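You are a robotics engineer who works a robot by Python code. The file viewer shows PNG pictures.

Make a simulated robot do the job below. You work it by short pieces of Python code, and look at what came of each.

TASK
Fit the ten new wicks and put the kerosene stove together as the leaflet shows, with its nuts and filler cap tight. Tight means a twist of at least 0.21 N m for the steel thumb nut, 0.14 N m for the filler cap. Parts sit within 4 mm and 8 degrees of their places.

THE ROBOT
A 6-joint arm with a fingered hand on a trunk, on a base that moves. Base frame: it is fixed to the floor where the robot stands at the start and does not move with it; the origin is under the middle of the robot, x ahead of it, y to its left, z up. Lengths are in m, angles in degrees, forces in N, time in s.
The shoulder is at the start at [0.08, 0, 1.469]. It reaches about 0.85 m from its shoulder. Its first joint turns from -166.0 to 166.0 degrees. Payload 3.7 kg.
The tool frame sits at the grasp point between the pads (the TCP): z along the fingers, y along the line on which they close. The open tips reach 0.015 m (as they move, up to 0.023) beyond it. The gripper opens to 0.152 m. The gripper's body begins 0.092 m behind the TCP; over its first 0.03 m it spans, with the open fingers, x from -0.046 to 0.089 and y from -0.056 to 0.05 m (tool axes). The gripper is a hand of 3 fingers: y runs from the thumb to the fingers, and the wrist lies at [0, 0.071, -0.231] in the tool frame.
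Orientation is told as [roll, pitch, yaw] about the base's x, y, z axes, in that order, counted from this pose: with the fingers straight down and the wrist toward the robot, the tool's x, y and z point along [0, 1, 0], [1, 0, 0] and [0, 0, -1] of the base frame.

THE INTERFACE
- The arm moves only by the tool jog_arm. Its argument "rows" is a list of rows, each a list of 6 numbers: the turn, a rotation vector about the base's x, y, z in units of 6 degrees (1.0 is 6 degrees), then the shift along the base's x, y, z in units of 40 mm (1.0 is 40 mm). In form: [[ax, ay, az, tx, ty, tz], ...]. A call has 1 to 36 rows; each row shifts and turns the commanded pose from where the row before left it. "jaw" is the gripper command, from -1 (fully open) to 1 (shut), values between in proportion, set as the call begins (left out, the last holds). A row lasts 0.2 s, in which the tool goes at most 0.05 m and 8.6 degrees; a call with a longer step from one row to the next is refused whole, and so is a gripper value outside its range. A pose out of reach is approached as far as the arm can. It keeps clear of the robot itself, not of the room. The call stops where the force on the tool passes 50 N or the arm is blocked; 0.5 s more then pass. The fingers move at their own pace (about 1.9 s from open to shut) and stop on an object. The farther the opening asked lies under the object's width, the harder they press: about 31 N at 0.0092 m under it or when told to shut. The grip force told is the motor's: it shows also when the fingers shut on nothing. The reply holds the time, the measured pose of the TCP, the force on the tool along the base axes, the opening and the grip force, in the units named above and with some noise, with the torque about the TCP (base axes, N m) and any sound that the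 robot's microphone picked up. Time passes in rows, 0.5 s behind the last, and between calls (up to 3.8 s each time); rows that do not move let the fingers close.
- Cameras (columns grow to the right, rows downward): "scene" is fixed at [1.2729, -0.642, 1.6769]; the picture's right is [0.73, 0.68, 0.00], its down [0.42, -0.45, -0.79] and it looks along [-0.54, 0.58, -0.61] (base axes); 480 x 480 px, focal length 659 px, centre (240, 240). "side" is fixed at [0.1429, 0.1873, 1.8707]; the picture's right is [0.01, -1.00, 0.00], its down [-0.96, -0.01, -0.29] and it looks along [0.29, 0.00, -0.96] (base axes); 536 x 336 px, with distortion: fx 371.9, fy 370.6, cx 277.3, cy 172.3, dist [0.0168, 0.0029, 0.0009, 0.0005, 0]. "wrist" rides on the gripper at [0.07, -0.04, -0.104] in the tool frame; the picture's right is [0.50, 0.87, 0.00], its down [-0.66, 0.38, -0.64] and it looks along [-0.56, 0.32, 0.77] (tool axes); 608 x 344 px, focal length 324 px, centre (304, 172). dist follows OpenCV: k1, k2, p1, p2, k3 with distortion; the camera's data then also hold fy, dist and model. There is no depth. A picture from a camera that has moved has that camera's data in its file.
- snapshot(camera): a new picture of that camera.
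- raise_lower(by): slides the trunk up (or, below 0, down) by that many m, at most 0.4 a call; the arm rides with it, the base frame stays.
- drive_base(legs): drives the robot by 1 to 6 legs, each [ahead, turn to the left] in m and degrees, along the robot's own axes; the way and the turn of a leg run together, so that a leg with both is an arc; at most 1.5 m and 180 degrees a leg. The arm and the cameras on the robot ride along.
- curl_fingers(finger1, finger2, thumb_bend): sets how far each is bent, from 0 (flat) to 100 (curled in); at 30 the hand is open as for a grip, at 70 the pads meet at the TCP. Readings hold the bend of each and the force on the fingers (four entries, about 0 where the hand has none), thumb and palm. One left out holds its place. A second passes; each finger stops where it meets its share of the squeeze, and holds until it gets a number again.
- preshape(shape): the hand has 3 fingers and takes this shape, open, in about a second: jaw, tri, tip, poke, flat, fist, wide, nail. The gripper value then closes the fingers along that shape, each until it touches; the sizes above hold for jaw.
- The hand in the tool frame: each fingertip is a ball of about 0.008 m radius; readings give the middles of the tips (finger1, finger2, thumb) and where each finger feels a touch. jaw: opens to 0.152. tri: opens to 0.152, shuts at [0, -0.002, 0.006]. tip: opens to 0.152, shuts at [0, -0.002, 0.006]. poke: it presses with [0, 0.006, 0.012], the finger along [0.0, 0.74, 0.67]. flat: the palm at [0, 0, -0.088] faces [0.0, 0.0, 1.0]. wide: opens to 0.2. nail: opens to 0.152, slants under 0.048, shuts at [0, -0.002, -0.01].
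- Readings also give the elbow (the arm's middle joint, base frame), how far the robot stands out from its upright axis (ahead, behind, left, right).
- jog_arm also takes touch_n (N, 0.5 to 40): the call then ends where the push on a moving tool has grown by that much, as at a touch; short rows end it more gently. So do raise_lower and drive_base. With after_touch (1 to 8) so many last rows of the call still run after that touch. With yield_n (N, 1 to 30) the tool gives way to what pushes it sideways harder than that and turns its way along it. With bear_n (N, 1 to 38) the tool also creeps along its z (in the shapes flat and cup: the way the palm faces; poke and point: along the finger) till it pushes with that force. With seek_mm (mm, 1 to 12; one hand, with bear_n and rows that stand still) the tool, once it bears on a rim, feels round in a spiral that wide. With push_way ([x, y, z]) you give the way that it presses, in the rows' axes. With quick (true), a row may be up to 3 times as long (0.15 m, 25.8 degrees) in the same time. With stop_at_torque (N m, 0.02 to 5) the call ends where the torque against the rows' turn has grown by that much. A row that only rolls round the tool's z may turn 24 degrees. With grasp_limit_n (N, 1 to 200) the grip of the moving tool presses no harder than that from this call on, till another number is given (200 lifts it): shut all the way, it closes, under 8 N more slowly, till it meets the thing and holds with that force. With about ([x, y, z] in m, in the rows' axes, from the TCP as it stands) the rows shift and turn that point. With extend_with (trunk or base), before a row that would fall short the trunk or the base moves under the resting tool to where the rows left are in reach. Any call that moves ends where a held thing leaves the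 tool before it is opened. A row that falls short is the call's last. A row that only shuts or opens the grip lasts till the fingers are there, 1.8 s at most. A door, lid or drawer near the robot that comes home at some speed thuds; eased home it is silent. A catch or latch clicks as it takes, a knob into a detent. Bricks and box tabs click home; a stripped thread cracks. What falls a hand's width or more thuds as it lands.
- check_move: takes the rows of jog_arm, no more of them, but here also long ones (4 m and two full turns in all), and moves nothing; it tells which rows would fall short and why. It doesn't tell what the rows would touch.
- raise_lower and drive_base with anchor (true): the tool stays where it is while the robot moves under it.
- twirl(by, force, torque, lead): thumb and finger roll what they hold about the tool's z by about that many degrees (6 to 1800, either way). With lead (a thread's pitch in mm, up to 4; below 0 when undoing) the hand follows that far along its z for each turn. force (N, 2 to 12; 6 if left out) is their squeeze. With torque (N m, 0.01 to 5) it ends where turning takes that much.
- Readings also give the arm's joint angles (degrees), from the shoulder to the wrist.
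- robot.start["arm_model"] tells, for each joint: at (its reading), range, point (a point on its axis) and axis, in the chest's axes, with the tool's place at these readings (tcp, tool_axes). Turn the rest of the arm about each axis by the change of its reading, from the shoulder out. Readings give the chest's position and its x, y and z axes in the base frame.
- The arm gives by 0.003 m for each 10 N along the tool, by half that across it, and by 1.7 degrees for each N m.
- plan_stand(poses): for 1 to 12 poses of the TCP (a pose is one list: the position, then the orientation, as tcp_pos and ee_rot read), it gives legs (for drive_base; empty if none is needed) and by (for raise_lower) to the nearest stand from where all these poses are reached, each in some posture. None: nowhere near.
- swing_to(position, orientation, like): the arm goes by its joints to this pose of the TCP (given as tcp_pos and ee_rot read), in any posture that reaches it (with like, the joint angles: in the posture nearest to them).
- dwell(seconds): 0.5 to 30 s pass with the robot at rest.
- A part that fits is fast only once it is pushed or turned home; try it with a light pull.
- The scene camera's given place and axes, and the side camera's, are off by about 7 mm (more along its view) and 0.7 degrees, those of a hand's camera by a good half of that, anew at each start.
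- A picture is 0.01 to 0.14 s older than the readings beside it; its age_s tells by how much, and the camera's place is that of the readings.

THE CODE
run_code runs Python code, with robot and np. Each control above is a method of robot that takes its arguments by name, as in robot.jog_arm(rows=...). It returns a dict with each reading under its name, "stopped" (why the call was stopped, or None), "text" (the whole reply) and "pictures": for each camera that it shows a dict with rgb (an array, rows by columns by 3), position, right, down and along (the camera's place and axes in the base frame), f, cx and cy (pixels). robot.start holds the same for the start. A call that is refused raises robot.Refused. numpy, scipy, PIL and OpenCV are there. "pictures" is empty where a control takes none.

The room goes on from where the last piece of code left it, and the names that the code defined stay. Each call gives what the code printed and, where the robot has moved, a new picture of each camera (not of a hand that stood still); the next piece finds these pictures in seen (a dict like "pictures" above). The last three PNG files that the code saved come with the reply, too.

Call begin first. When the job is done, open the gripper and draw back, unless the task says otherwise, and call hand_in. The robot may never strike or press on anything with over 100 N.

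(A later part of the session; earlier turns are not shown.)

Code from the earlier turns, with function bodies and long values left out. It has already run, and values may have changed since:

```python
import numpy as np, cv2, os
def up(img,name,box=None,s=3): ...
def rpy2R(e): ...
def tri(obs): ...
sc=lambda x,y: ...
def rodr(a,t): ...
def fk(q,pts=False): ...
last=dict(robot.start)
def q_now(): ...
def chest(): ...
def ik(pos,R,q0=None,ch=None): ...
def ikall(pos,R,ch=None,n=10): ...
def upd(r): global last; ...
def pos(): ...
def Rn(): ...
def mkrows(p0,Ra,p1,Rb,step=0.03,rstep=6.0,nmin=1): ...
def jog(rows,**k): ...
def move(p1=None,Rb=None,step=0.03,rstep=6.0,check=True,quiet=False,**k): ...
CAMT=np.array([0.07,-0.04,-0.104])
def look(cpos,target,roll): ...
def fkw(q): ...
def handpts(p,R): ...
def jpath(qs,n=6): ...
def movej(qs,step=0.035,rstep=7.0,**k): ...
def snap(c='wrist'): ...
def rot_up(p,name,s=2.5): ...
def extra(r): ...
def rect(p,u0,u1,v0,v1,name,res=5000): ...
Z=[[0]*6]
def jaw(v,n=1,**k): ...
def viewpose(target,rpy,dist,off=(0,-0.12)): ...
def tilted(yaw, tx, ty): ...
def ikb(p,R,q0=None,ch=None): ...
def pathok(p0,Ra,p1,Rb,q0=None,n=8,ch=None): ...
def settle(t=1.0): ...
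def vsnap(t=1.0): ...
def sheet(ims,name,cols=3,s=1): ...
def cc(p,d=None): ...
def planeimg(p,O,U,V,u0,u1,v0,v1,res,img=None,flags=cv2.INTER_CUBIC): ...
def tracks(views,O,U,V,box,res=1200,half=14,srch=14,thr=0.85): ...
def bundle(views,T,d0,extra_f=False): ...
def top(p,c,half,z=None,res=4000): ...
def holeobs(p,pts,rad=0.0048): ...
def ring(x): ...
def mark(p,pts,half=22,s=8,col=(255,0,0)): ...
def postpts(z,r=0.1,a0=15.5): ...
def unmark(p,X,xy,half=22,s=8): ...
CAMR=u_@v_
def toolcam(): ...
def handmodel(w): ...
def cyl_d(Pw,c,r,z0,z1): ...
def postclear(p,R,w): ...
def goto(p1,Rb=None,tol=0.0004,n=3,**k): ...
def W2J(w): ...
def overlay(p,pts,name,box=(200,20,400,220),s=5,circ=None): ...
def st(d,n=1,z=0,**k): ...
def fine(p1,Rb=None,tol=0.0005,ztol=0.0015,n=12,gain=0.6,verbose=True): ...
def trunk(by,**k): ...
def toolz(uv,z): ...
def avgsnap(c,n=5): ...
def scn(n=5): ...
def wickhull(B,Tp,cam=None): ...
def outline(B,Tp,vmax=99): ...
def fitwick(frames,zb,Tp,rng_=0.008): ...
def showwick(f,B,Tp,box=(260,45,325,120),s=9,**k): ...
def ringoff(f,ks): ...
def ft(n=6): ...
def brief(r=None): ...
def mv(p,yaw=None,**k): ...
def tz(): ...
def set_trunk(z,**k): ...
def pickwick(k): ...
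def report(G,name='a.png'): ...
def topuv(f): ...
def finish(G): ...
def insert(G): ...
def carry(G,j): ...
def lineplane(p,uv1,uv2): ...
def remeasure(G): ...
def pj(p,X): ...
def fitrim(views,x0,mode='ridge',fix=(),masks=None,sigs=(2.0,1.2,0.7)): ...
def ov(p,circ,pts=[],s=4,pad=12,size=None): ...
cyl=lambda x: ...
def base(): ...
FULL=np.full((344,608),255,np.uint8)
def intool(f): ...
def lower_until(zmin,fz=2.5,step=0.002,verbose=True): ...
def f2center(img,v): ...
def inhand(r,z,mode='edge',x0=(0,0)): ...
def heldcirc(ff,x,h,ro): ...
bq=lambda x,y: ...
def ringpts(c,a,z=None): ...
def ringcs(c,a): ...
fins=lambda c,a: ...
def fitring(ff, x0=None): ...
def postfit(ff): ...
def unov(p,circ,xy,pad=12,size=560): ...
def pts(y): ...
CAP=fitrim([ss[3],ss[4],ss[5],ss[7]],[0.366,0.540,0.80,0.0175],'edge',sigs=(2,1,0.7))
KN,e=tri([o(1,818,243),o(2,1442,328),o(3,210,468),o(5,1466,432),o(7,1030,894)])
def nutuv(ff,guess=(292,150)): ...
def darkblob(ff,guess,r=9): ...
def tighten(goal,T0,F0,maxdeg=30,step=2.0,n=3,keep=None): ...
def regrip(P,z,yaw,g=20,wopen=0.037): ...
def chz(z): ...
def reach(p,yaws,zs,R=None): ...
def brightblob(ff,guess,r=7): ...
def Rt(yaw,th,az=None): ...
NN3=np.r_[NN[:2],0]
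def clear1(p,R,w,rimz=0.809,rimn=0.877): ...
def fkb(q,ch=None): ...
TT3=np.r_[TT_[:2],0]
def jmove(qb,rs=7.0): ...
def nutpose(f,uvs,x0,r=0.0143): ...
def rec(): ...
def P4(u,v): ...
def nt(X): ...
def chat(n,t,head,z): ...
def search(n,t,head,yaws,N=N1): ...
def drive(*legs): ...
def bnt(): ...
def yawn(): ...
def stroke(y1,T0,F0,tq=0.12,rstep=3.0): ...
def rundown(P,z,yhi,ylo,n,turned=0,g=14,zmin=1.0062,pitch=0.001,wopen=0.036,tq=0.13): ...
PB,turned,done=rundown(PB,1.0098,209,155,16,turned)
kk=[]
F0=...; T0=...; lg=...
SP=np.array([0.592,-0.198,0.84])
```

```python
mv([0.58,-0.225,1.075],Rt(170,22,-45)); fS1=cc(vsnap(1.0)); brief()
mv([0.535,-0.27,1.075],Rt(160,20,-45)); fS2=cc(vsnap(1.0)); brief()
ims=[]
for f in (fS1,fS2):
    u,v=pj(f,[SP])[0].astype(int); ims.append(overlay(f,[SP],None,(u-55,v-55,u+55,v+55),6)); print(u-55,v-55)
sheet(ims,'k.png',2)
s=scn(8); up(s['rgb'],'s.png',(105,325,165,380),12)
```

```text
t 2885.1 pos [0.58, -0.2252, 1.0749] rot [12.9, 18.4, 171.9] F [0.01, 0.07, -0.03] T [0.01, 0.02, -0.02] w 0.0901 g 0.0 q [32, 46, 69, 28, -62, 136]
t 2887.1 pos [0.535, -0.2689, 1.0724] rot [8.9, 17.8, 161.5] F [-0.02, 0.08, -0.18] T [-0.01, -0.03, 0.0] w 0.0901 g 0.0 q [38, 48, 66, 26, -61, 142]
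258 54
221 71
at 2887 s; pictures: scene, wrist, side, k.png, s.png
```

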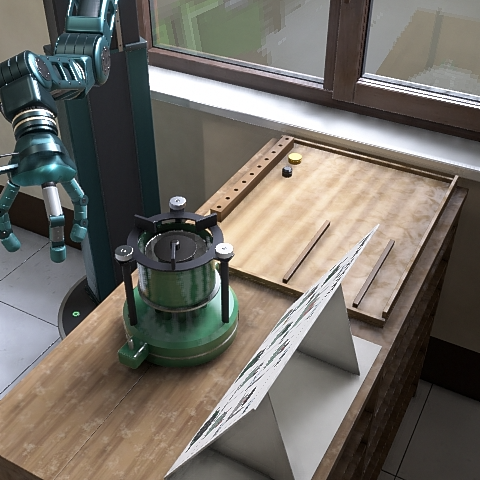

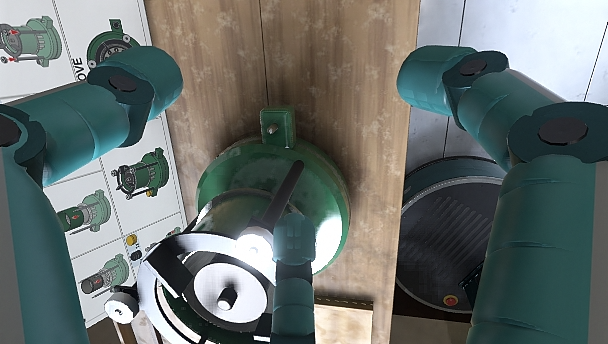

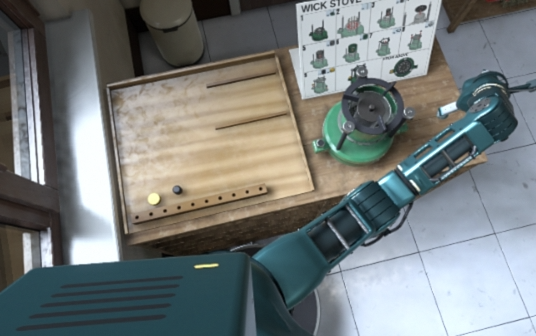

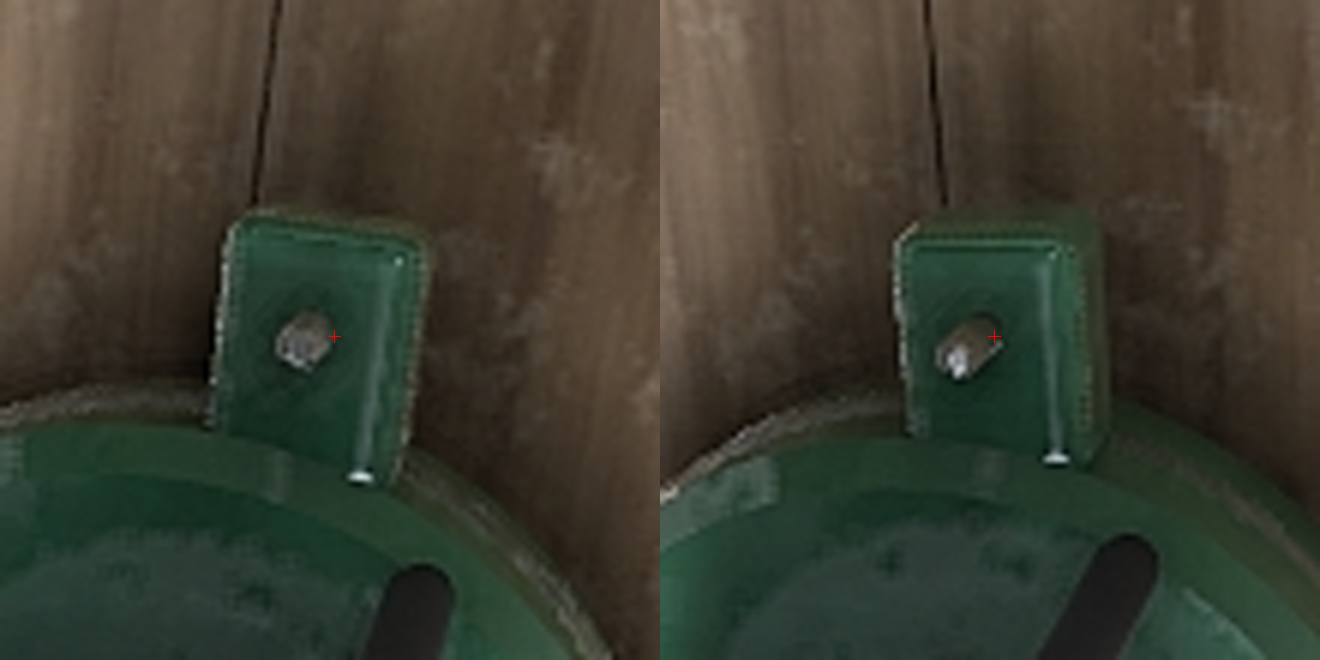

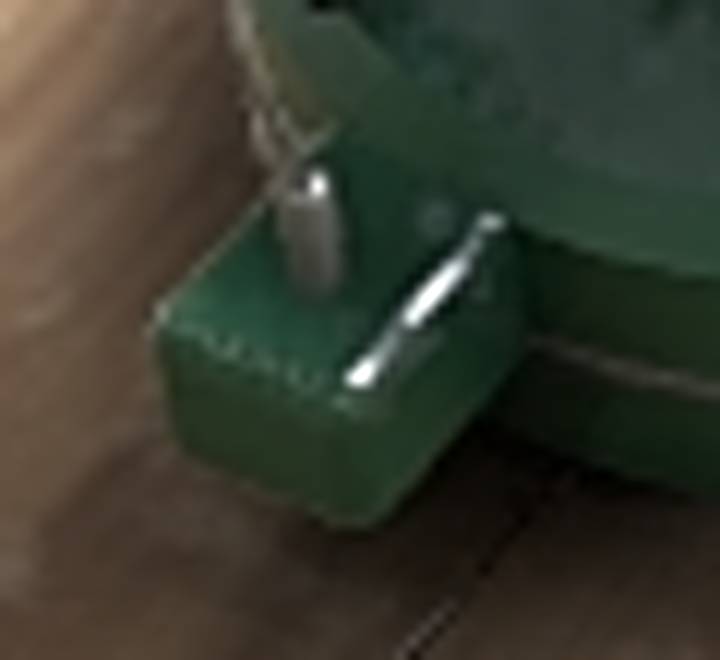

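```python
def Pp(u,v,o,s): return np.array([(u+.5)/s-.5+o[0],(v+.5)/s-.5+o[1]])
SPT,e=tri([(fS1,Pp(297,349,(258,54),6)),(fS2,Pp(295,361,(221,71),6)),(s,Pp(308,190,(105,325),12))]); print('tip',SPT,e)
SPB,e=tri([(fS1,Pp(313,333,(258,54),6)),(fS2,Pp(322,332,(221,71),6)),(s,Pp(317,285,(105,325),12))]); print('foot',SPB,e)
# back over the tray, roll the wrist to the other side
mv([0.535,-0.20,1.10],Rt(165,0)); upd(robot.raise_lower(by=1.47-tz(),anchor=True))
mv([0.56,0.05,1.11],190); mv([0.60,0.33,1.10],215); brief()
qa=q_now(); qb,e=ik(np.array([0.60,0.33,1.10]),rpy2R([0,0,140]),np.array([-20,35,85,-25,-90,-140.])); print(qa,qb,e)
for s_ in np.linspace(0,1,9):
    p,R=fkb(qa+(qb-qa)*s_); H=handmodel(0.09); Pw=H[:,:3]@R.T+p; print(np.round(p,3),'t range',np.round([(Pw@TT3).min(),(Pw@TT3).max()],3),'zmin',round(Pw[:,2].min(),3))
```

```text
tip [ 0.5965 -0.1954  0.8486] [0.0005, 0.0011, 0.0015]
foot [ 0.5964 -0.1957  0.8293] [0.0009, 0.0012, 0.002]
t 2895.5 pos [0.5989, 0.3304, 1.102] rot [0.1, -0.1, -144.9] F [-0.7, -0.7, 0.2] T [-0.01, 0.01, 0.0] w 0.0901 g 0.0 q [-23, 33, 95, 18, -91, 158]
[-22.8  32.6  95.1  17.6 -91.2 158. ] [ -33.2432   35.7869   88.2554  -33.1548  -98.194  -135.177 ] 2.436344095219379e-15
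[0.599 0.33  1.102] t range [0.115 0.216] zmin 1.096
[0.642 0.279 1.114] t range [0.066 0.193] zmin 1.095
[0.69  0.26  1.147] t range [0.058 0.189] zmin 1.116
[0.728 0.28  1.18 ] t range [0.047 0.226] zmin 1.134
[0.743 0.324 1.193] t range [0.085 0.239] zmin 1.14
[0.731 0.37  1.179] t range [0.133 0.239] zmin 1.133
[0.695 0.392 1.145] t range [0.144 0.256] zmin 1.114
[0.646 0.377 1.112] t range [0.131 0.24 ] zmin 1.092
[0.6  0.33 1.1 ] t range [0.095 0.229] zmin 1.094
at 2896 s; pictures: scene, wrist, side
```

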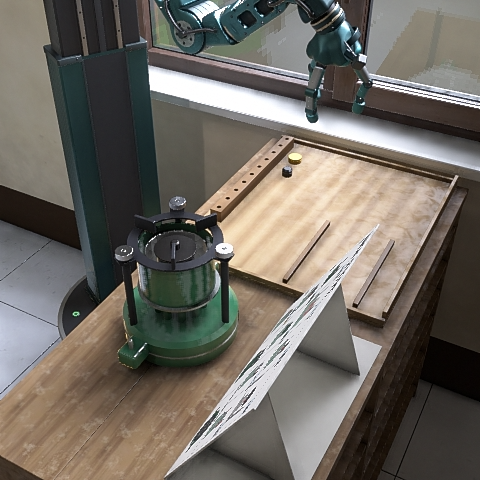

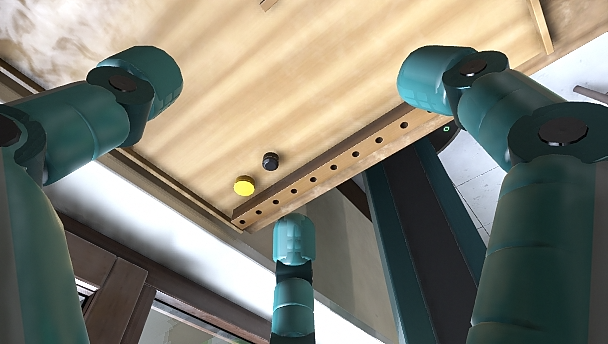

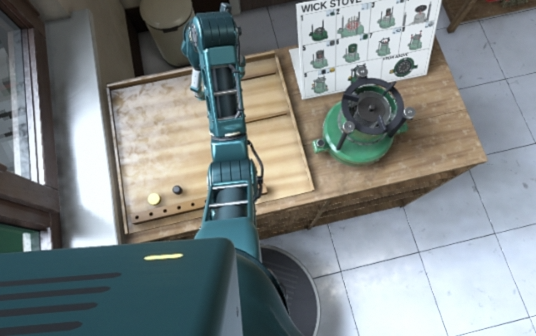

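```python
jmove(qb); brief()
NK=np.array([0.5300,0.0545,0.86])
def Rl(yaw,th,lean):  # top of the hand leans toward azimuth lean
    return Rt(yaw,th,lean+180)
def qguess(p,yaw,ch=None):
    c,Rc=ch or chest(); sh=c+0.079*Rc[:,0]; az=np.degrees(np.arctan2(p[1]-sh[1],p[0]-sh[0])); h=np.degrees(np.arctan2(Rc[1,0],Rc[0,0]))
    rel=(yaw-az+180)%360-180
    return np.array([h-az,35,65,-30*np.sin(np.radians(rel)),-95,-rel*0.95])
for z in [1.28,1.32,1.36,1.40,1.44]:
    s=''
    for dy in [-30,-15,0,15,30,45,60]:
        R=Rl(28+dy,10,85+dy); q,e=ik(NK,R,qguess(NK,28+dy),chz(z)); s+=' %d:%s'%(28+dy,np.round(q).astype(int).tolist() if e<1e-3 else 'x%.3f'%e)
    print(z,s)
```

```text
t 2905.2 pos [0.5992, 0.3284, 1.1001] rot [-0.1, 0.1, 140.0] F [0.3, 1.2, -0.4] T [0.04, 0.02, 0.0] w 0.0901 g 0.1 q [-33, 36, 89, -33, -98, -135]
1.28  -2:x0.099 13:x0.132 28:x0.194 43:x0.173 58:x0.008 73:[-5, 26, 91, -49, -107, -101] 88:[-3, 23, 98, -43, -98, -113]
1.32  -2:x0.035 13:x0.083 28:x0.143 43:x0.067 58:[-5, 29, 78, -49, -110, -82] 73:[-5, 24, 85, -47, -102, -95] 88:[-3, 20, 92, -43, -93, -107]
1.36  -2:x0.011 13:x0.026 28:x0.037 43:[-4, 34, 61, -44, -112, -62] 58:[-5, 28, 70, -47, -105, -76] 73:[-5, 23, 78, -46, -96, -89] 88:[-3, 19, 85, -43, -87, -102]
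1.4  -2:x0.074 13:x0.028 28:[-3, 43, 33, -35, -107, -39] 43:[-4, 35, 49, -42, -105, -55] 58:[-5, 29, 61, -45, -99, -69] 73:[-5, 23, 70, -46, -90, -83] 88:[-3, 19, 77, -44, -81, -96]
1.44  -2:x0.144 13:x0.100 28:x0.045 43:[-4, 40, 29, -40, -94, -45] 58:[-5, 31, 47, -45, -91, -61] 73:[-5, 25, 59, -46, -83, -76] 88:[-3, 20, 67, -45, -74, -89]
at 2905 s; pictures: scene, wrist, side
```

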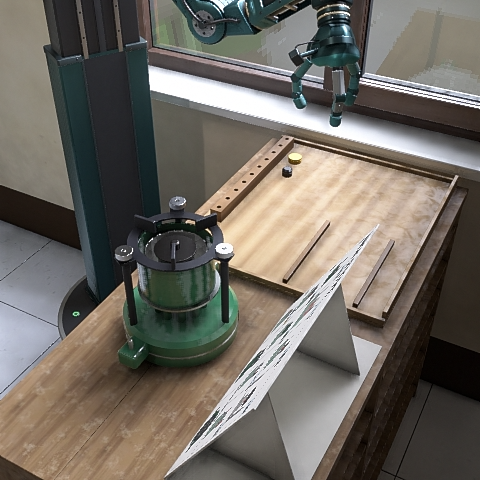

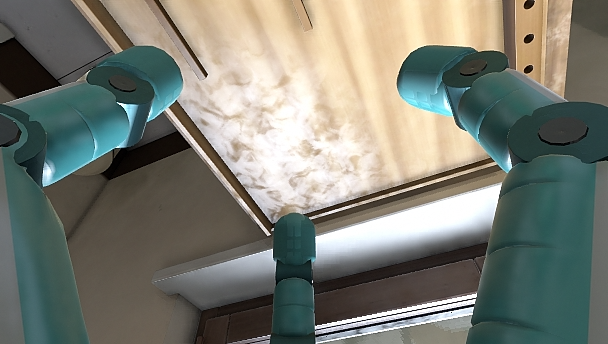

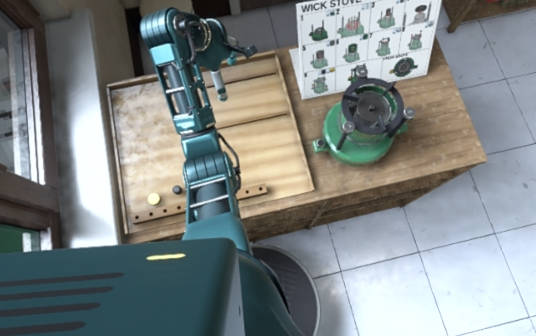

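```python
jog(Z*2,jaw=W2J(0.07))
VN=[]
def look(p,R,T=None):
    mv(p,R); f=cc(vsnap(1.0)); VN.append(f); print(last['tcp_pos'],np.round(q_now()),pj(f,[[0.53,0.0545,0.85]])[0].round())
mv([0.52,0.17,1.08],115); trunk(-0.02)
look([0.50,0.085,1.04],rpy2R([0,0,85]))
look([0.45,0.075,0.97],rpy2R([0,0,72]))
look([0.47,0.13,0.95],Rl(58,10,150))
s=scn(3)
ims=[]
for f in VN:
    u,v=pj(f,[[0.53,0.0545,0.85]])[0].astype(int); v=max(v,55); ims.append(overlay(f,[[0.53,0.0545,0.85]],None,(u-55,v-55,u+55,v+55),4)); print(u-55,v-55)
sheet(ims,'k.png',3)
```

```text
[0.4999, 0.0847, 1.0406] [  -4.   24.   99.  -43. -111. -117.] [248.  35.]
[0.4506, 0.0744, 0.9708] [  -1.   16.   96.  -43. -109. -102.] [253. 139.]
[0.4687, 0.1298, 0.9493] [ -12.   13.   95.  -43. -114.  -74.] [211. 114.]
193 0
197 84
156 59
at 2916 s; pictures: scene, wrist, side, k.png
```

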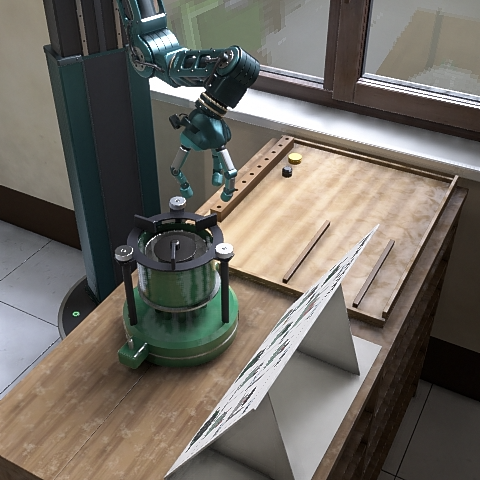

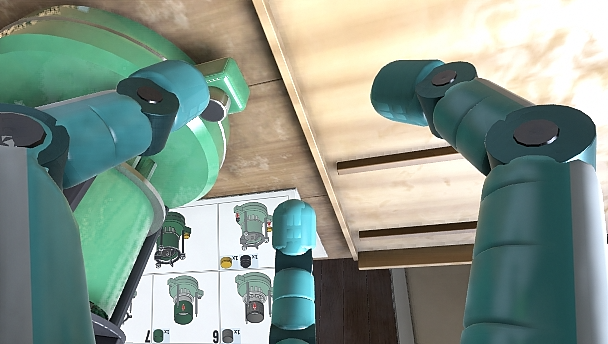

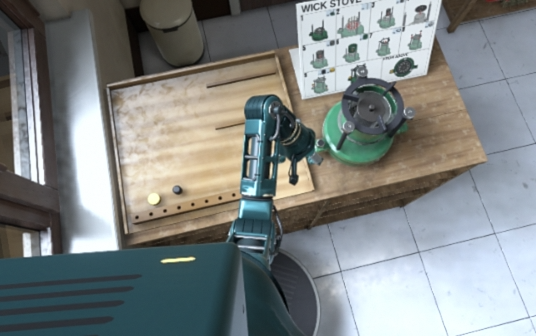

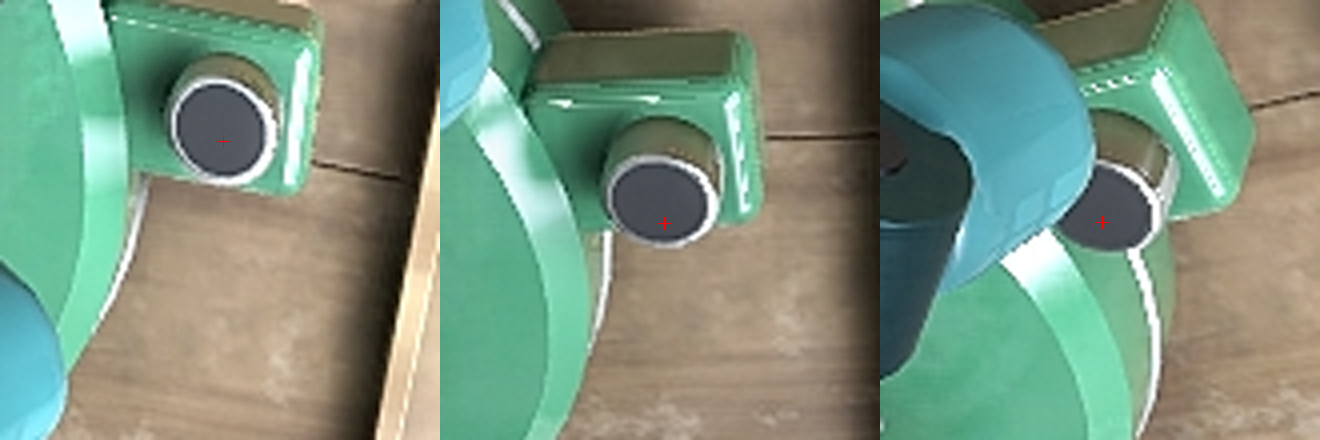

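```python
look([0.455,0.085,0.93],Rl(60,8,150))
x=fitrim([VN[0],VN[1],VN[3]],[0.528,0.0545,0.845,0.011],'edge',masks=[FULL]*3,sigs=(1.5,0.8)); print(x)
for f in (VN[0],VN[1],VN[3]): print(fitrim([f],x,'edge',fix=(2,3),masks=[FULL],sigs=(0.8,)))
sheet([ov(f,[(x[:3],x[3])],[x[:3]],pad=28,size=440) for f in (VN[0],VN[1],VN[3])],'k.png',3)
NKF=x
up(VN[2]['rgb'],'l.png',(205,195,285,275),10)
```

```text
[0.4562, 0.0859, 0.9308] [  -4.   12.   92.  -42. -106.  -80.] [262. 150.]
[0.5301 0.0533 0.8439 0.0097]
[0.5304 0.0534 0.8439 0.0097]
[0.5295 0.0531 0.8439 0.0097]
[0.5307 0.0532 0.8439 0.0097]
at 2918 s; pictures: scene, wrist, side, k.png, l.png
```

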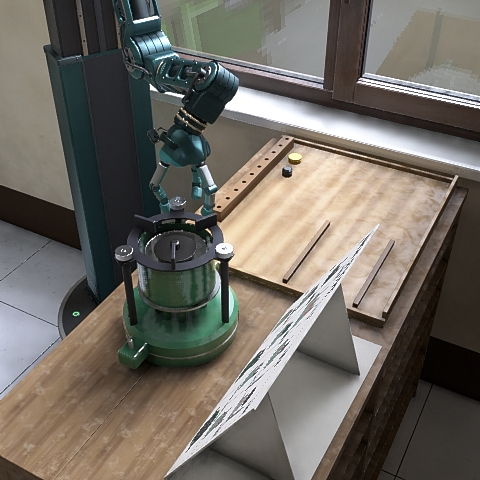

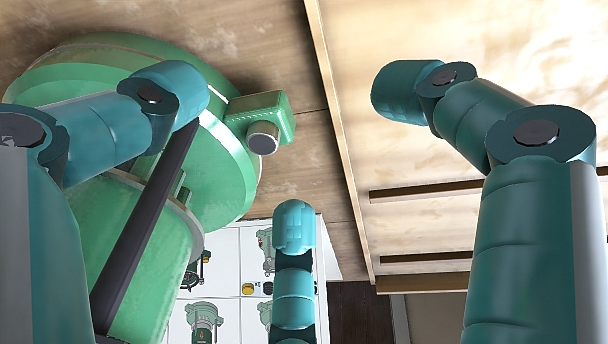

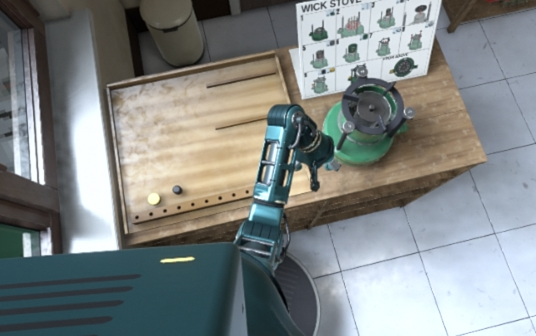

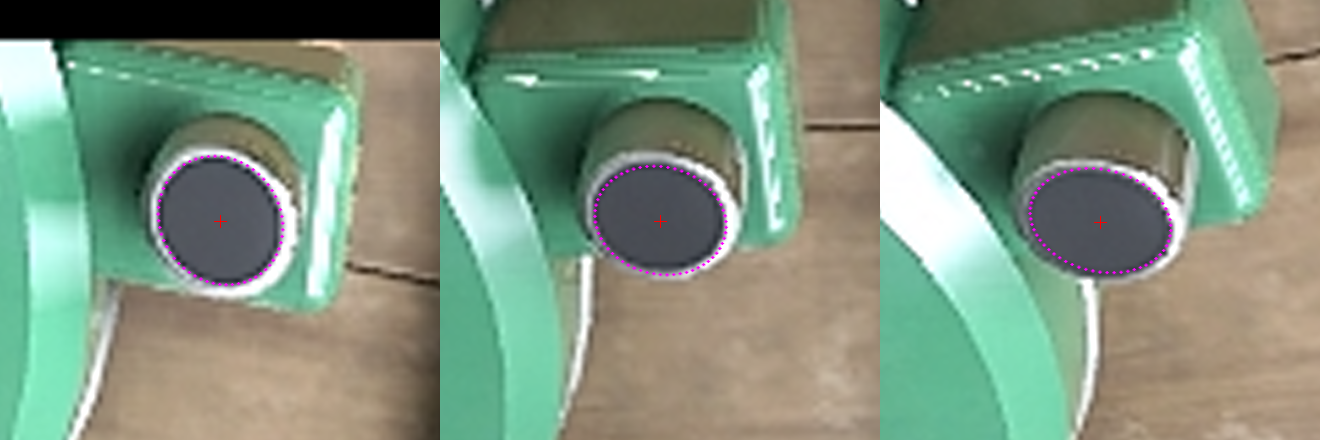

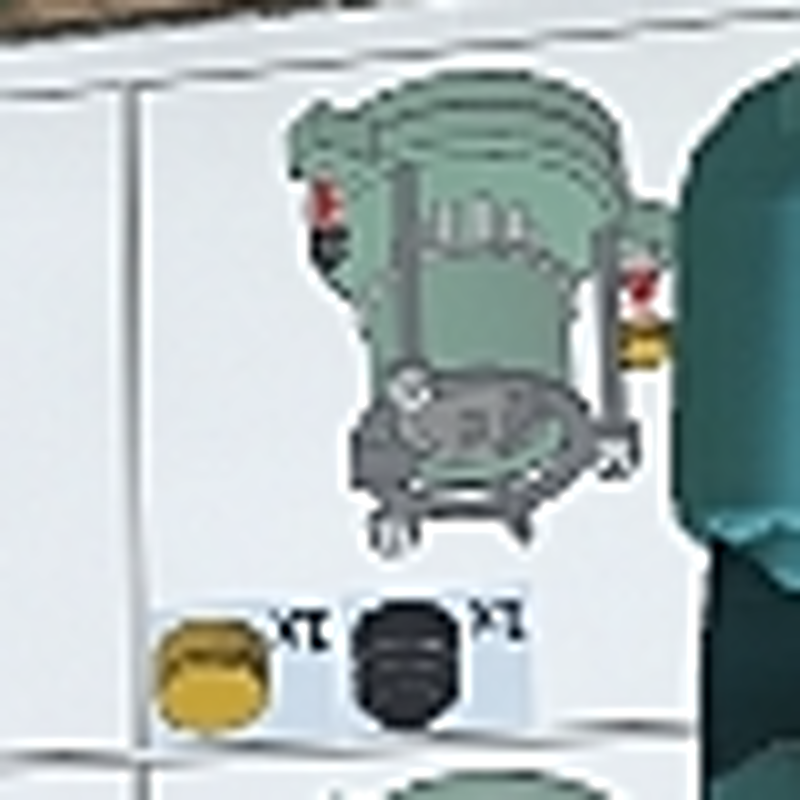

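```python
mv([0.47,0.14,0.98],rpy2R([0,0,80])); mv([0.56,0.22,1.04],rpy2R([0,0,130])); jog(Z*2,jaw=W2J(0.04)); settle(1.0)
def hm2(w):
    H=list(handmodel(w)[:54])
    for z in (-0.097,-0.11,-0.125,-0.133):
        for a in np.arange(0,360,15): H.append([0.038*np.cos(np.radians(a)),0.042*np.sin(np.radians(a)),z,0.008])
    for s_ in np.linspace(0.5,1,4): H.append(np.r_[np.array([0.075,-0.043,0])*s_+[0,0,-0.112],0.018])
    for s_ in np.linspace(0,1,8): H.append(np.r_[np.array([0,0.004,-0.145])*(1-s_)+np.array([0,0.071,-0.231])*s_,0.040+0.012*s_])
    return np.array(H)
def drawhand(p,name=None,sc=5,box=None):
    H=hm2(last['gripper_width']); Pw=H[:,:3]@Rn().T+pos(); uv=pj(p,Pw); dep=(Pw-p['position'])@np.array(p['along'])
    c=((uv.min(0)+uv.max(0))/2).astype(int); box=(max(0,c[0]-70),max(0,c[1]-100),max(0,c[0]-70)+140,max(0,c[1]-100)+190)
    im=cv2.resize(np.ascontiguousarray(p['rgb'][box[1]:box[3],box[0]:box[2]]),None,fx=sc,fy=sc,interpolation=cv2.INTER_CUBIC); m=np.zeros(im.shape[:2],np.uint8)
    for u,h,d_ in zip(uv,H,dep): cv2.circle(m,tuple(np.round((u-box[:2]+.5)*sc-.5).astype(int).tolist()),int(h[3]/d_*p['f']*sc),255,-1)
    cs,_=cv2.findContours(m,cv2.RETR_LIST,cv2.CHAIN_APPROX_NONE); cv2.drawContours(im,cs,-1,(255,255,0),1); return im
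i1=drawhand(scn(5))
mv([0.62,0.20,0.95],rpy2R([0,0,100])); settle(1.0); i2=drawhand(scn(5))
sheet([i1,i2],'k.png',2)
```

```text
at 2926 s; pictures: scene, wrist, side, k.png
```

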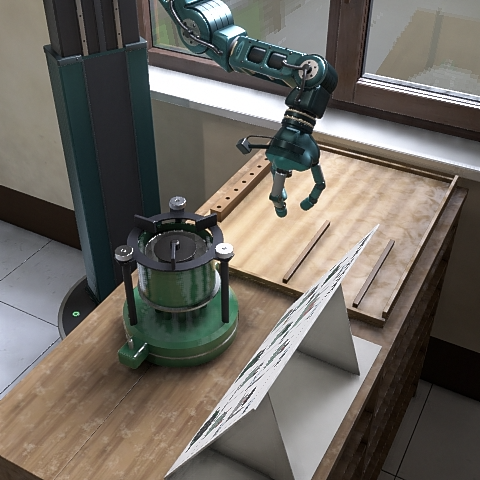

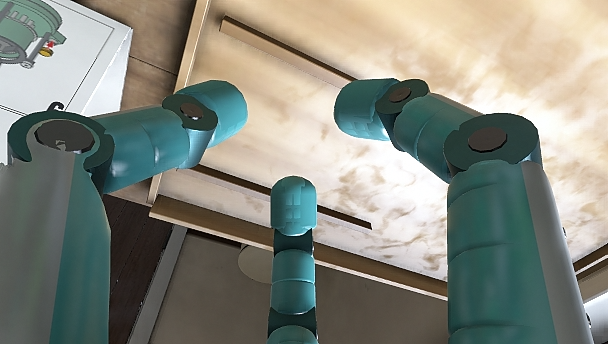

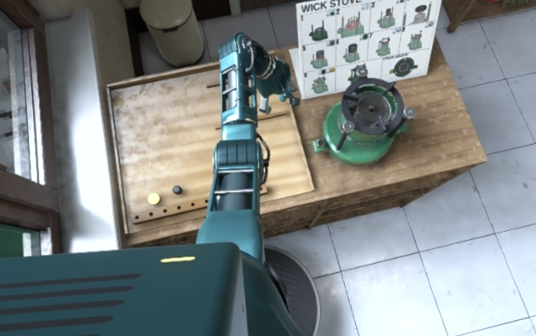

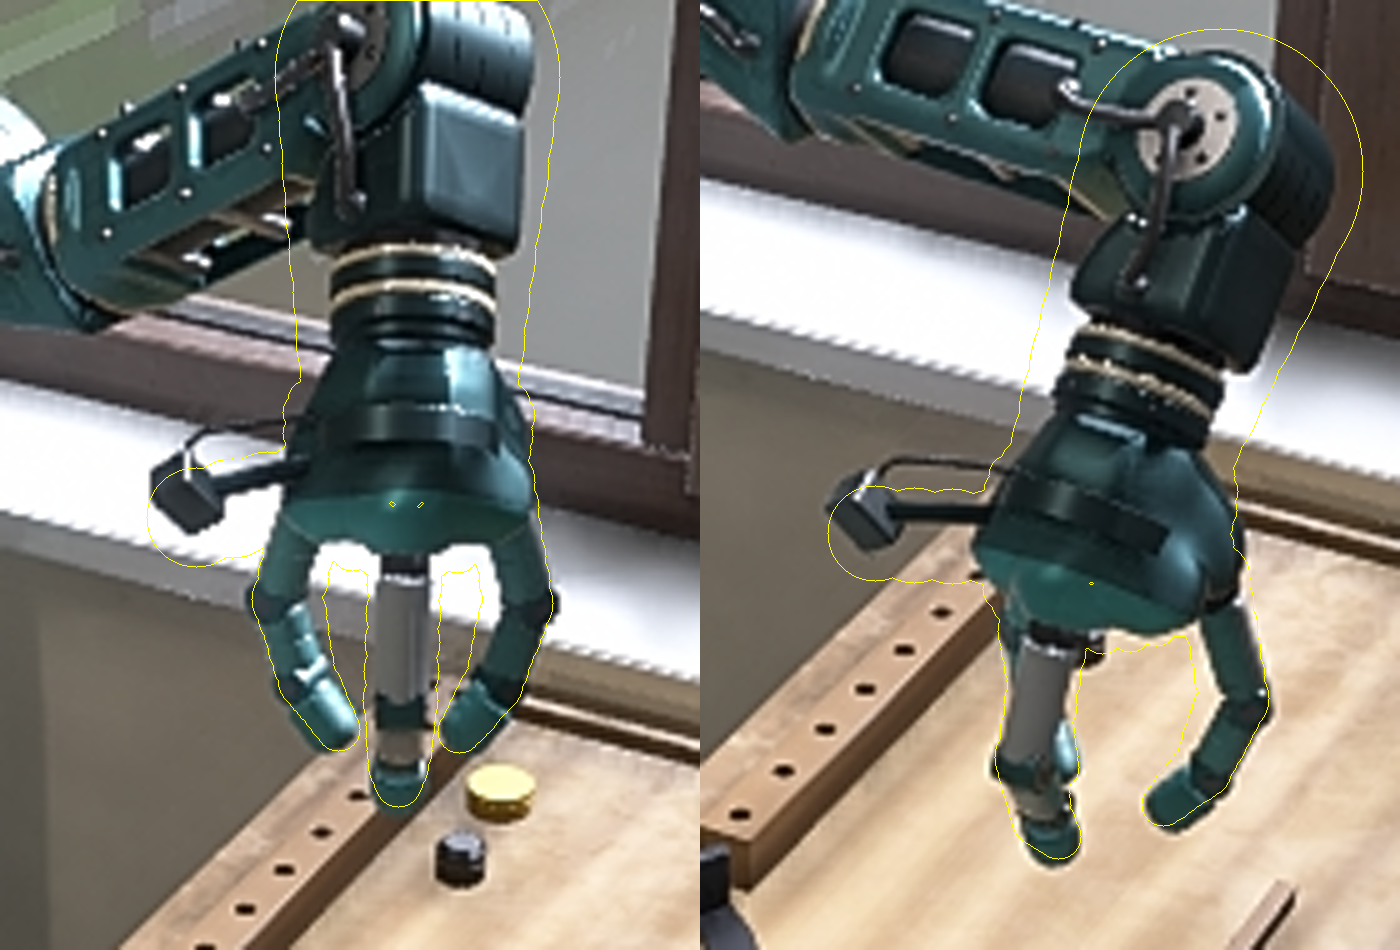

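```python
C1=np.array([0.5825,-0.0655]); POST1=[np.array([0.6738,-0.0402]),np.array([0.5160,0.0018]),np.array([0.5590,-0.1565])]
C1=np.mean(POST1,0); print(C1)
for r,z in [(0.102,0.840),(0.111,0.832)]:
    print(fitrim([VN[0],VN[1],VN[3]],[*C1,z,r],'edge',fix=(0,1),masks=[FULL]*3,sigs=(1.5,0.8)))
overlay(VN[3],[],'w.png',(0,20,330,344),3,circ=[(np.r_[C1,0.84],0.102),(np.r_[C1,0.832],0.111),(np.r_[C1,0.875],0.074),(np.r_[NKF[:2],0.829],0.012)]);
overlay(scn(4),[],'s.png',(100,190,260,380),5,circ=[(np.r_[C1,0.84],0.102),(np.r_[C1,0.832],0.111),(np.r_[C1,0.875],0.074),(np.r_[C1,0.93],0.07)]);
```

```text
[ 0.5829 -0.065 ]
[ 0.5829 -0.065   0.8373  0.0972]
[ 0.5829 -0.065   0.8304  0.1061]
at 2926 s; pictures: w.png, s.png
```

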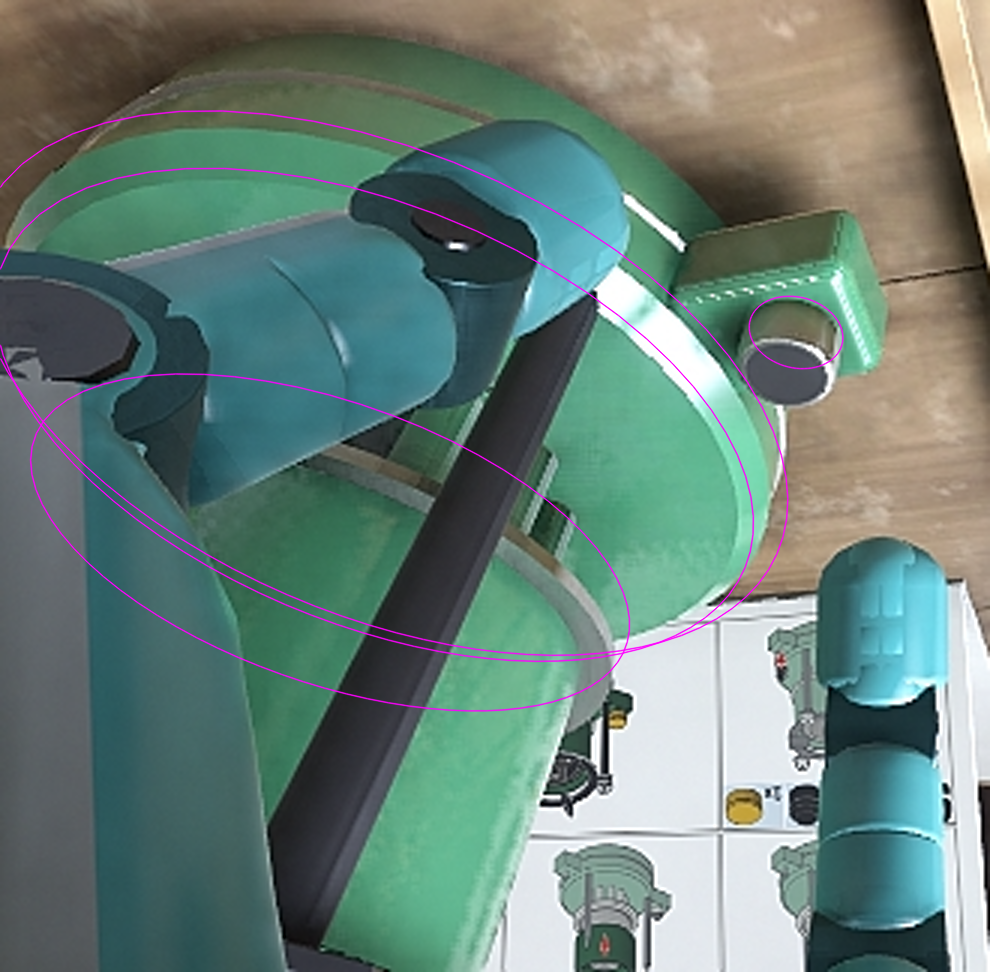

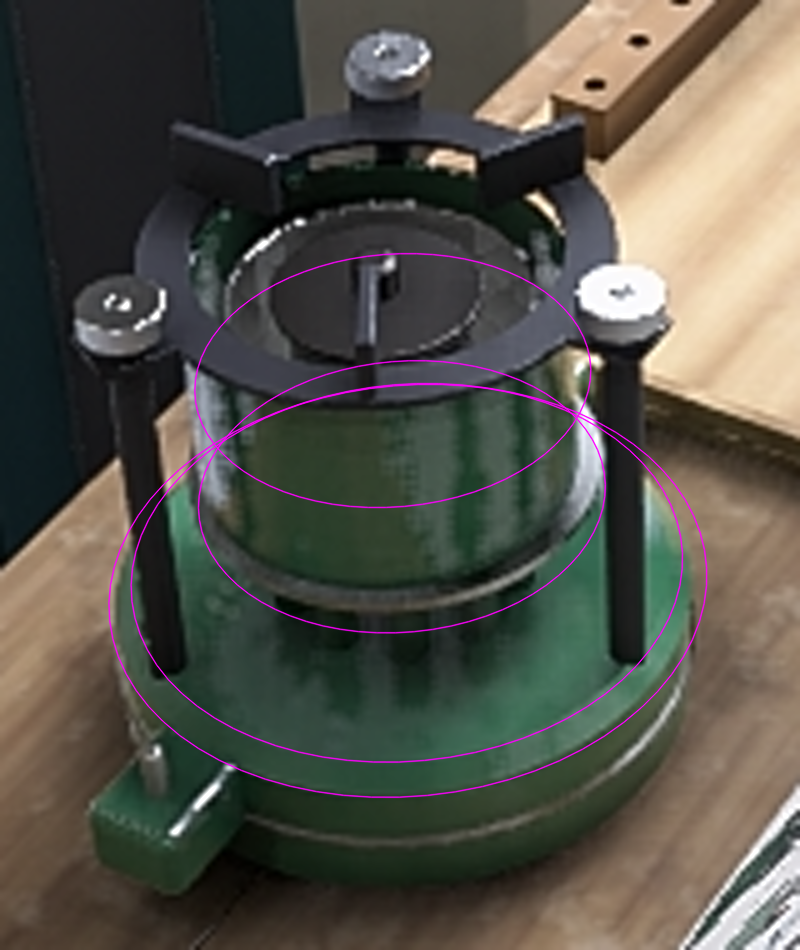

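```python
def box_d(Pw,az,r0,r1,hw,z0,z1):
    u=np.array([np.cos(az),np.sin(az)]); d=Pw[:,:2]-C1; a=d@u; b=d@np.array([-u[1],u[0]])
    q=np.c_[np.maximum(r0-a,a-r1),np.abs(b)-hw,np.maximum(z0-Pw[:,2],Pw[:,2]-z1)]
    return np.linalg.norm(np.maximum(q,0),axis=1)+np.minimum(q.max(1),0)
def hm3(w):
    H=handmodel(w)[:54].copy(); H[:,3]=np.minimum(H[:,3],0.012); H[[0,18,36],3]=0.0095; H=list(H)
    for z,k in ((-0.097,1),(-0.11,1),(-0.122,0.95),(-0.133,0.88)):
        for a in np.arange(0,360,12): H.append([0.038*k*np.cos(np.radians(a)),0.042*k*np.sin(np.radians(a)),z,0.008])
    for s_ in np.linspace(0.5,1,4): H.append(np.r_[np.array([0.075,-0.043,0])*s_+[0,0,-0.112],0.018])
    for s_ in np.linspace(0,1,10): H.append(np.r_[np.array([0,0.006,-0.145])*(1-s_)+np.array([0,0.071,-0.231])*s_,0.036+0.016*s_])
    return np.array(H)
def stoveclear(p,R,w,detail=False):
    H=hm3(w); Pw=H[:,:3]@R.T+p; D={}
    D['post']=np.min([cyl_d(Pw,c,0.007,0.83,0.985) for c in POST1],0)
    D['nut']=np.min([cyl_d(Pw,c,0.0145,0.987,1.005) for c in POST1],0)
    D['casing']=np.minimum(cyl_d(Pw,C1,0.070,0.885,0.98),cyl_d(Pw,C1,0.076,0.882,0.889))
    D['ring']=cyl_d(Pw,C1,0.083,0.982,0.987)
    az=[np.arctan2(*(c-C1)[::-1]) for c in POST1]
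    D['tab']=np.min([box_d(Pw,a,0.08,0.11,0.0125,0.982,0.987) for a in az],0)
    D['fin']=np.min([box_d(Pw,a+np.pi/3,0.04,0.087,0.003,0.987,1.011) for a in az],0)
    D['tank']=np.minimum(cyl_d(Pw,C1,0.106,0.776,0.831),cyl_d(Pw,C1,0.098,0.776,0.8375))
    o={k:(v-H[:,3]).min() for k,v in D.items()}
    if detail: return {k:round(v*1000,1) for k,v in o.items()}
    return min(o.values())
NK=NKF[:2].copy()
def pose_at(c,zc,yaw,th,leanrel):
    R=Rl(yaw,th,yaw+leanrel); return np.r_[c,zc]-0.006*R[:,2],R
for fam,(yaws,leans) in {'wrist to stove':(range(230,310,5),(150,180,210)),'wrist away':(range(-10,75,5),(0,30,60,90))}.items():
    print(fam)
    for th in (0,4,6,8,10,12,15):
        best=None
        for lr in leans:
            cl=[min(stoveclear(*pose_at(NK,0.843,y,th,lr),w) for w in (0.032,0.043)) for y in yaws]
            ok=[y for y,c in zip(yaws,cl) if c>0.002]
            print('  tilt',th,'lean',lr,'max %.1f'%(max(cl)*1000),'ok',(ok[0],ok[-1]) if ok else None,end=' |')
            if th==0: break
        print()
```

```text
wrist to stove
  tilt 0 lean 150 max -10.0 ok None |
  tilt 4 lean 150 max -3.4 ok None |  tilt 4 lean 180 max -6.1 ok None |  tilt 4 lean 210 max -7.4 ok None |
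  tilt 6 lean 150 max 1.6 ok None |  tilt 6 lean 180 max -2.8 ok None |  tilt 6 lean 210 max -4.1 ok None |
  tilt 8 lean 150 max 5.9 ok (275, 295) |  tilt 8 lean 180 max 0.7 ok None |  tilt 8 lean 210 max -0.3 ok None |
  tilt 10 lean 150 max 5.9 ok (275, 295) |  tilt 10 lean 180 max 5.2 ok (270, 295) |  tilt 10 lean 210 max 2.0 ok None |
  tilt 12 lean 150 max 5.9 ok (275, 295) |  tilt 12 lean 180 max 7.9 ok (270, 295) |  tilt 12 lean 210 max 4.2 ok (250, 275) |
  tilt 15 lean 150 max 5.9 ok (275, 300) |  tilt 15 lean 180 max 9.1 ok (265, 300) |  tilt 15 lean 210 max 7.9 ok (230, 295) |
wrist away
  tilt 0 lean 0 max -5.7 ok None |
  tilt 4 lean 0 max 0.9 ok None |  tilt 4 lean 30 max 1.5 ok None |  tilt 4 lean 60 max 1.3 ok None |  tilt 4 lean 90 max -0.1 ok None |
  tilt 6 lean 0 max 3.4 ok (40, 50) |  tilt 6 lean 30 max 4.5 ok (35, 50) |  tilt 6 lean 60 max 4.3 ok (30, 55) |  tilt 6 lean 90 max 2.8 ok (30, 30) |
  tilt 8 lean 0 max 3.7 ok (45, 50) |  tilt 8 lean 30 max 5.9 ok (35, 55) |  tilt 8 lean 60 max 6.3 ok (30, 55) |  tilt 8 lean 90 max 4.7 ok (25, 45) |
  tilt 10 lean 0 max 3.9 ok (45, 50) |  tilt 10 lean 30 max 5.9 ok (35, 55) |  tilt 10 lean 60 max 7.2 ok (30, 55) |  tilt 10 lean 90 max 6.3 ok (20, 55) |
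  tilt 12 lean 0 max 3.5 ok (50, 50) |  tilt 12 lean 30 max 5.9 ok (35, 55) |  tilt 12 lean 60 max 7.9 ok (30, 55) |  tilt 12 lean 90 max 7.8 ok (10, 55) |
  tilt 15 lean 0 max 3.2 ok (50, 55) |  tilt 15 lean 30 max 5.9 ok (35, 60) |  tilt 15 lean 60 max 9.1 ok (25, 60) |  tilt 15 lean 90 max 10.6 ok (-10, 55) |
at 2926 s; pictures: none, as the robot has not moved
```

```python
TH=7.5
for y in (25,30,35,42,50,55,60):
    p,R=pose_at(NK,0.843,y,TH,60); print(y,stoveclear(p,R,0.042,True),[ (z,np.round(q[[2,4]]).astype(int).tolist() if e<1e-3 else 'x') for z in (1.36,1.375,1.39) for q,e in [ik(p,R,qguess(p,y),chz(z))]])
def rackclear(p,R,w,others=()):
    H=hm3(w); Pw=H[:,:3]@R.T+p; n=Pw@NN3
    q=np.c_[np.maximum(0.425-n,n-0.451),Pw[:,2]-0.809]; d=np.linalg.norm(np.maximum(q,0),axis=1)+np.minimum(q.max(1),0)-H[:,3]
    return [round(d.min()*1000,1)]+[round((cyl_d(Pw,c,r,0.78,0.806)-H[:,3]).min()*1000,1) for c,r in others]
for y in (188,194,198,202,206):
    p,R=pose_at(CAP[:2],0.8005,y,TH,60); print(y,rackclear(p,R,0.042,[(KN,0.013)]),[ (z,np.round(q).astype(int).tolist() if e<1e-3 else 'x') for z in (1.3,1.35) for q,e in [ik(p,R,qguess(p,y),chz(z))]])
mv([0.50,0.36,0.95],150); mv([0.385,0.52,0.93],195); trunk(-0.06); fc1=cc(vsnap(1.0)); brief(); print(tz())
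overlay(fc1,[CAP[:3],KN],'w.png',(150,0,450,200),4,circ=[(CAP[:3],0.017)]);
```

```text
25 {'post': np.float64(12.6), 'nut': np.float64(14.0), 'casing': np.float64(8.2), 'ring': np.float64(18.8), 'tab': np.float64(8.1), 'fin': np.float64(40.7), 'tank': np.float64(1.3)} [(1.36, 'x'), (1.375, [38, -112]), (1.39, [30, -107])]
30 {'post': np.float64(12.5), 'nut': np.float64(13.9), 'casing': np.float64(11.7), 'ring': np.float64(19.2), 'tab': np.float64(7.2), 'fin': np.float64(44.4), 'tank': np.float64(2.5)} [(1.36, [48, -115]), (1.375, [43, -111]), (1.39, [36, -107])]
35 {'post': np.float64(11.5), 'nut': np.float64(13.2), 'casing': np.float64(15.4), 'ring': np.float64(19.5), 'tab': np.float64(6.6), 'fin': np.float64(46.5), 'tank': np.float64(4.1)} [(1.36, [52, -113]), (1.375, [47, -110]), (1.39, [42, -106])]
42 {'post': np.float64(10.7), 'nut': np.float64(12.4), 'casing': np.float64(20.6), 'ring': np.float64(19.8), 'tab': np.float64(6.2), 'fin': np.float64(48.0), 'tank': np.float64(5.7)} [(1.36, [57, -111]), (1.375, [53, -108]), (1.39, [48, -105])]
50 {'post': np.float64(6.4), 'nut': np.float64(11.1), 'casing': np.float64(26.6), 'ring': np.float64(19.7), 'tab': np.float64(4.5), 'fin': np.float64(49.8), 'tank': np.float64(7.6)} [(1.36, [62, -107]), (1.375, [58, -105]), (1.39, [54, -102])]
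55 {'post': np.float64(2.9), 'nut': np.float64(10.0), 'casing': np.float64(26.4), 'ring': np.float64(19.5), 'tab': np.float64(4.2), 'fin': np.float64(50.5), 'tank': np.float64(8.5)} [(1.36, [65, -105]), (1.375, [61, -102]), (1.39, [57, -100])]
60 {'post': np.float64(-0.4), 'nut': np.float64(9.2), 'casing': np.float64(25.4), 'ring': np.float64(19.1), 'tab': np.float64(3.6), 'fin': np.float64(51.2), 'tank': np.float64(7.1)} [(1.36, [68, -102]), (1.375, [64, -100]), (1.39, [60, -97])]
188 [np.float64(-1.4), np.float64(25.5)] [(1.3, [-71, 6, 107, -28, -77, -133]), (1.35, [-71, 4, 97, -29, -68, -127])]
194 [np.float64(2.4), np.float64(21.0)] [(1.3, [-70, 5, 108, -23, -75, -139]), (1.35, [-70, 3, 98, -25, -65, -135])]
198 [np.float64(4.2), np.float64(18.0)] [(1.3, [-69, 4, 108, -20, -73, -144]), (1.35, [-69, 3, 99, -22, -63, -140])]
202 [np.float64(2.4), np.float64(15.2)] [(1.3, [-68, 4, 108, -17, -72, -148]), (1.35, [-68, 3, 99, -18, -61, -145])]
206 [np.float64(0.9), np.float64(12.5)] [(1.3, [-67, 4, 109, -13, -70, -153]), (1.35, [-67, 3, 99, -14, -60, -150])]
t 2932.5 pos [0.3868, 0.5212, 0.8679] rot [-0.3, -0.5, -165.5] F [0.01, -0.16, 0.27] T [0.02, 0.0, -0.02] w 0.039 g 0.2 q [-67, 8, 98, -23, -74, -144]
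1.3914
at 2933 s; pictures: scene, wrist, side, w.png
```

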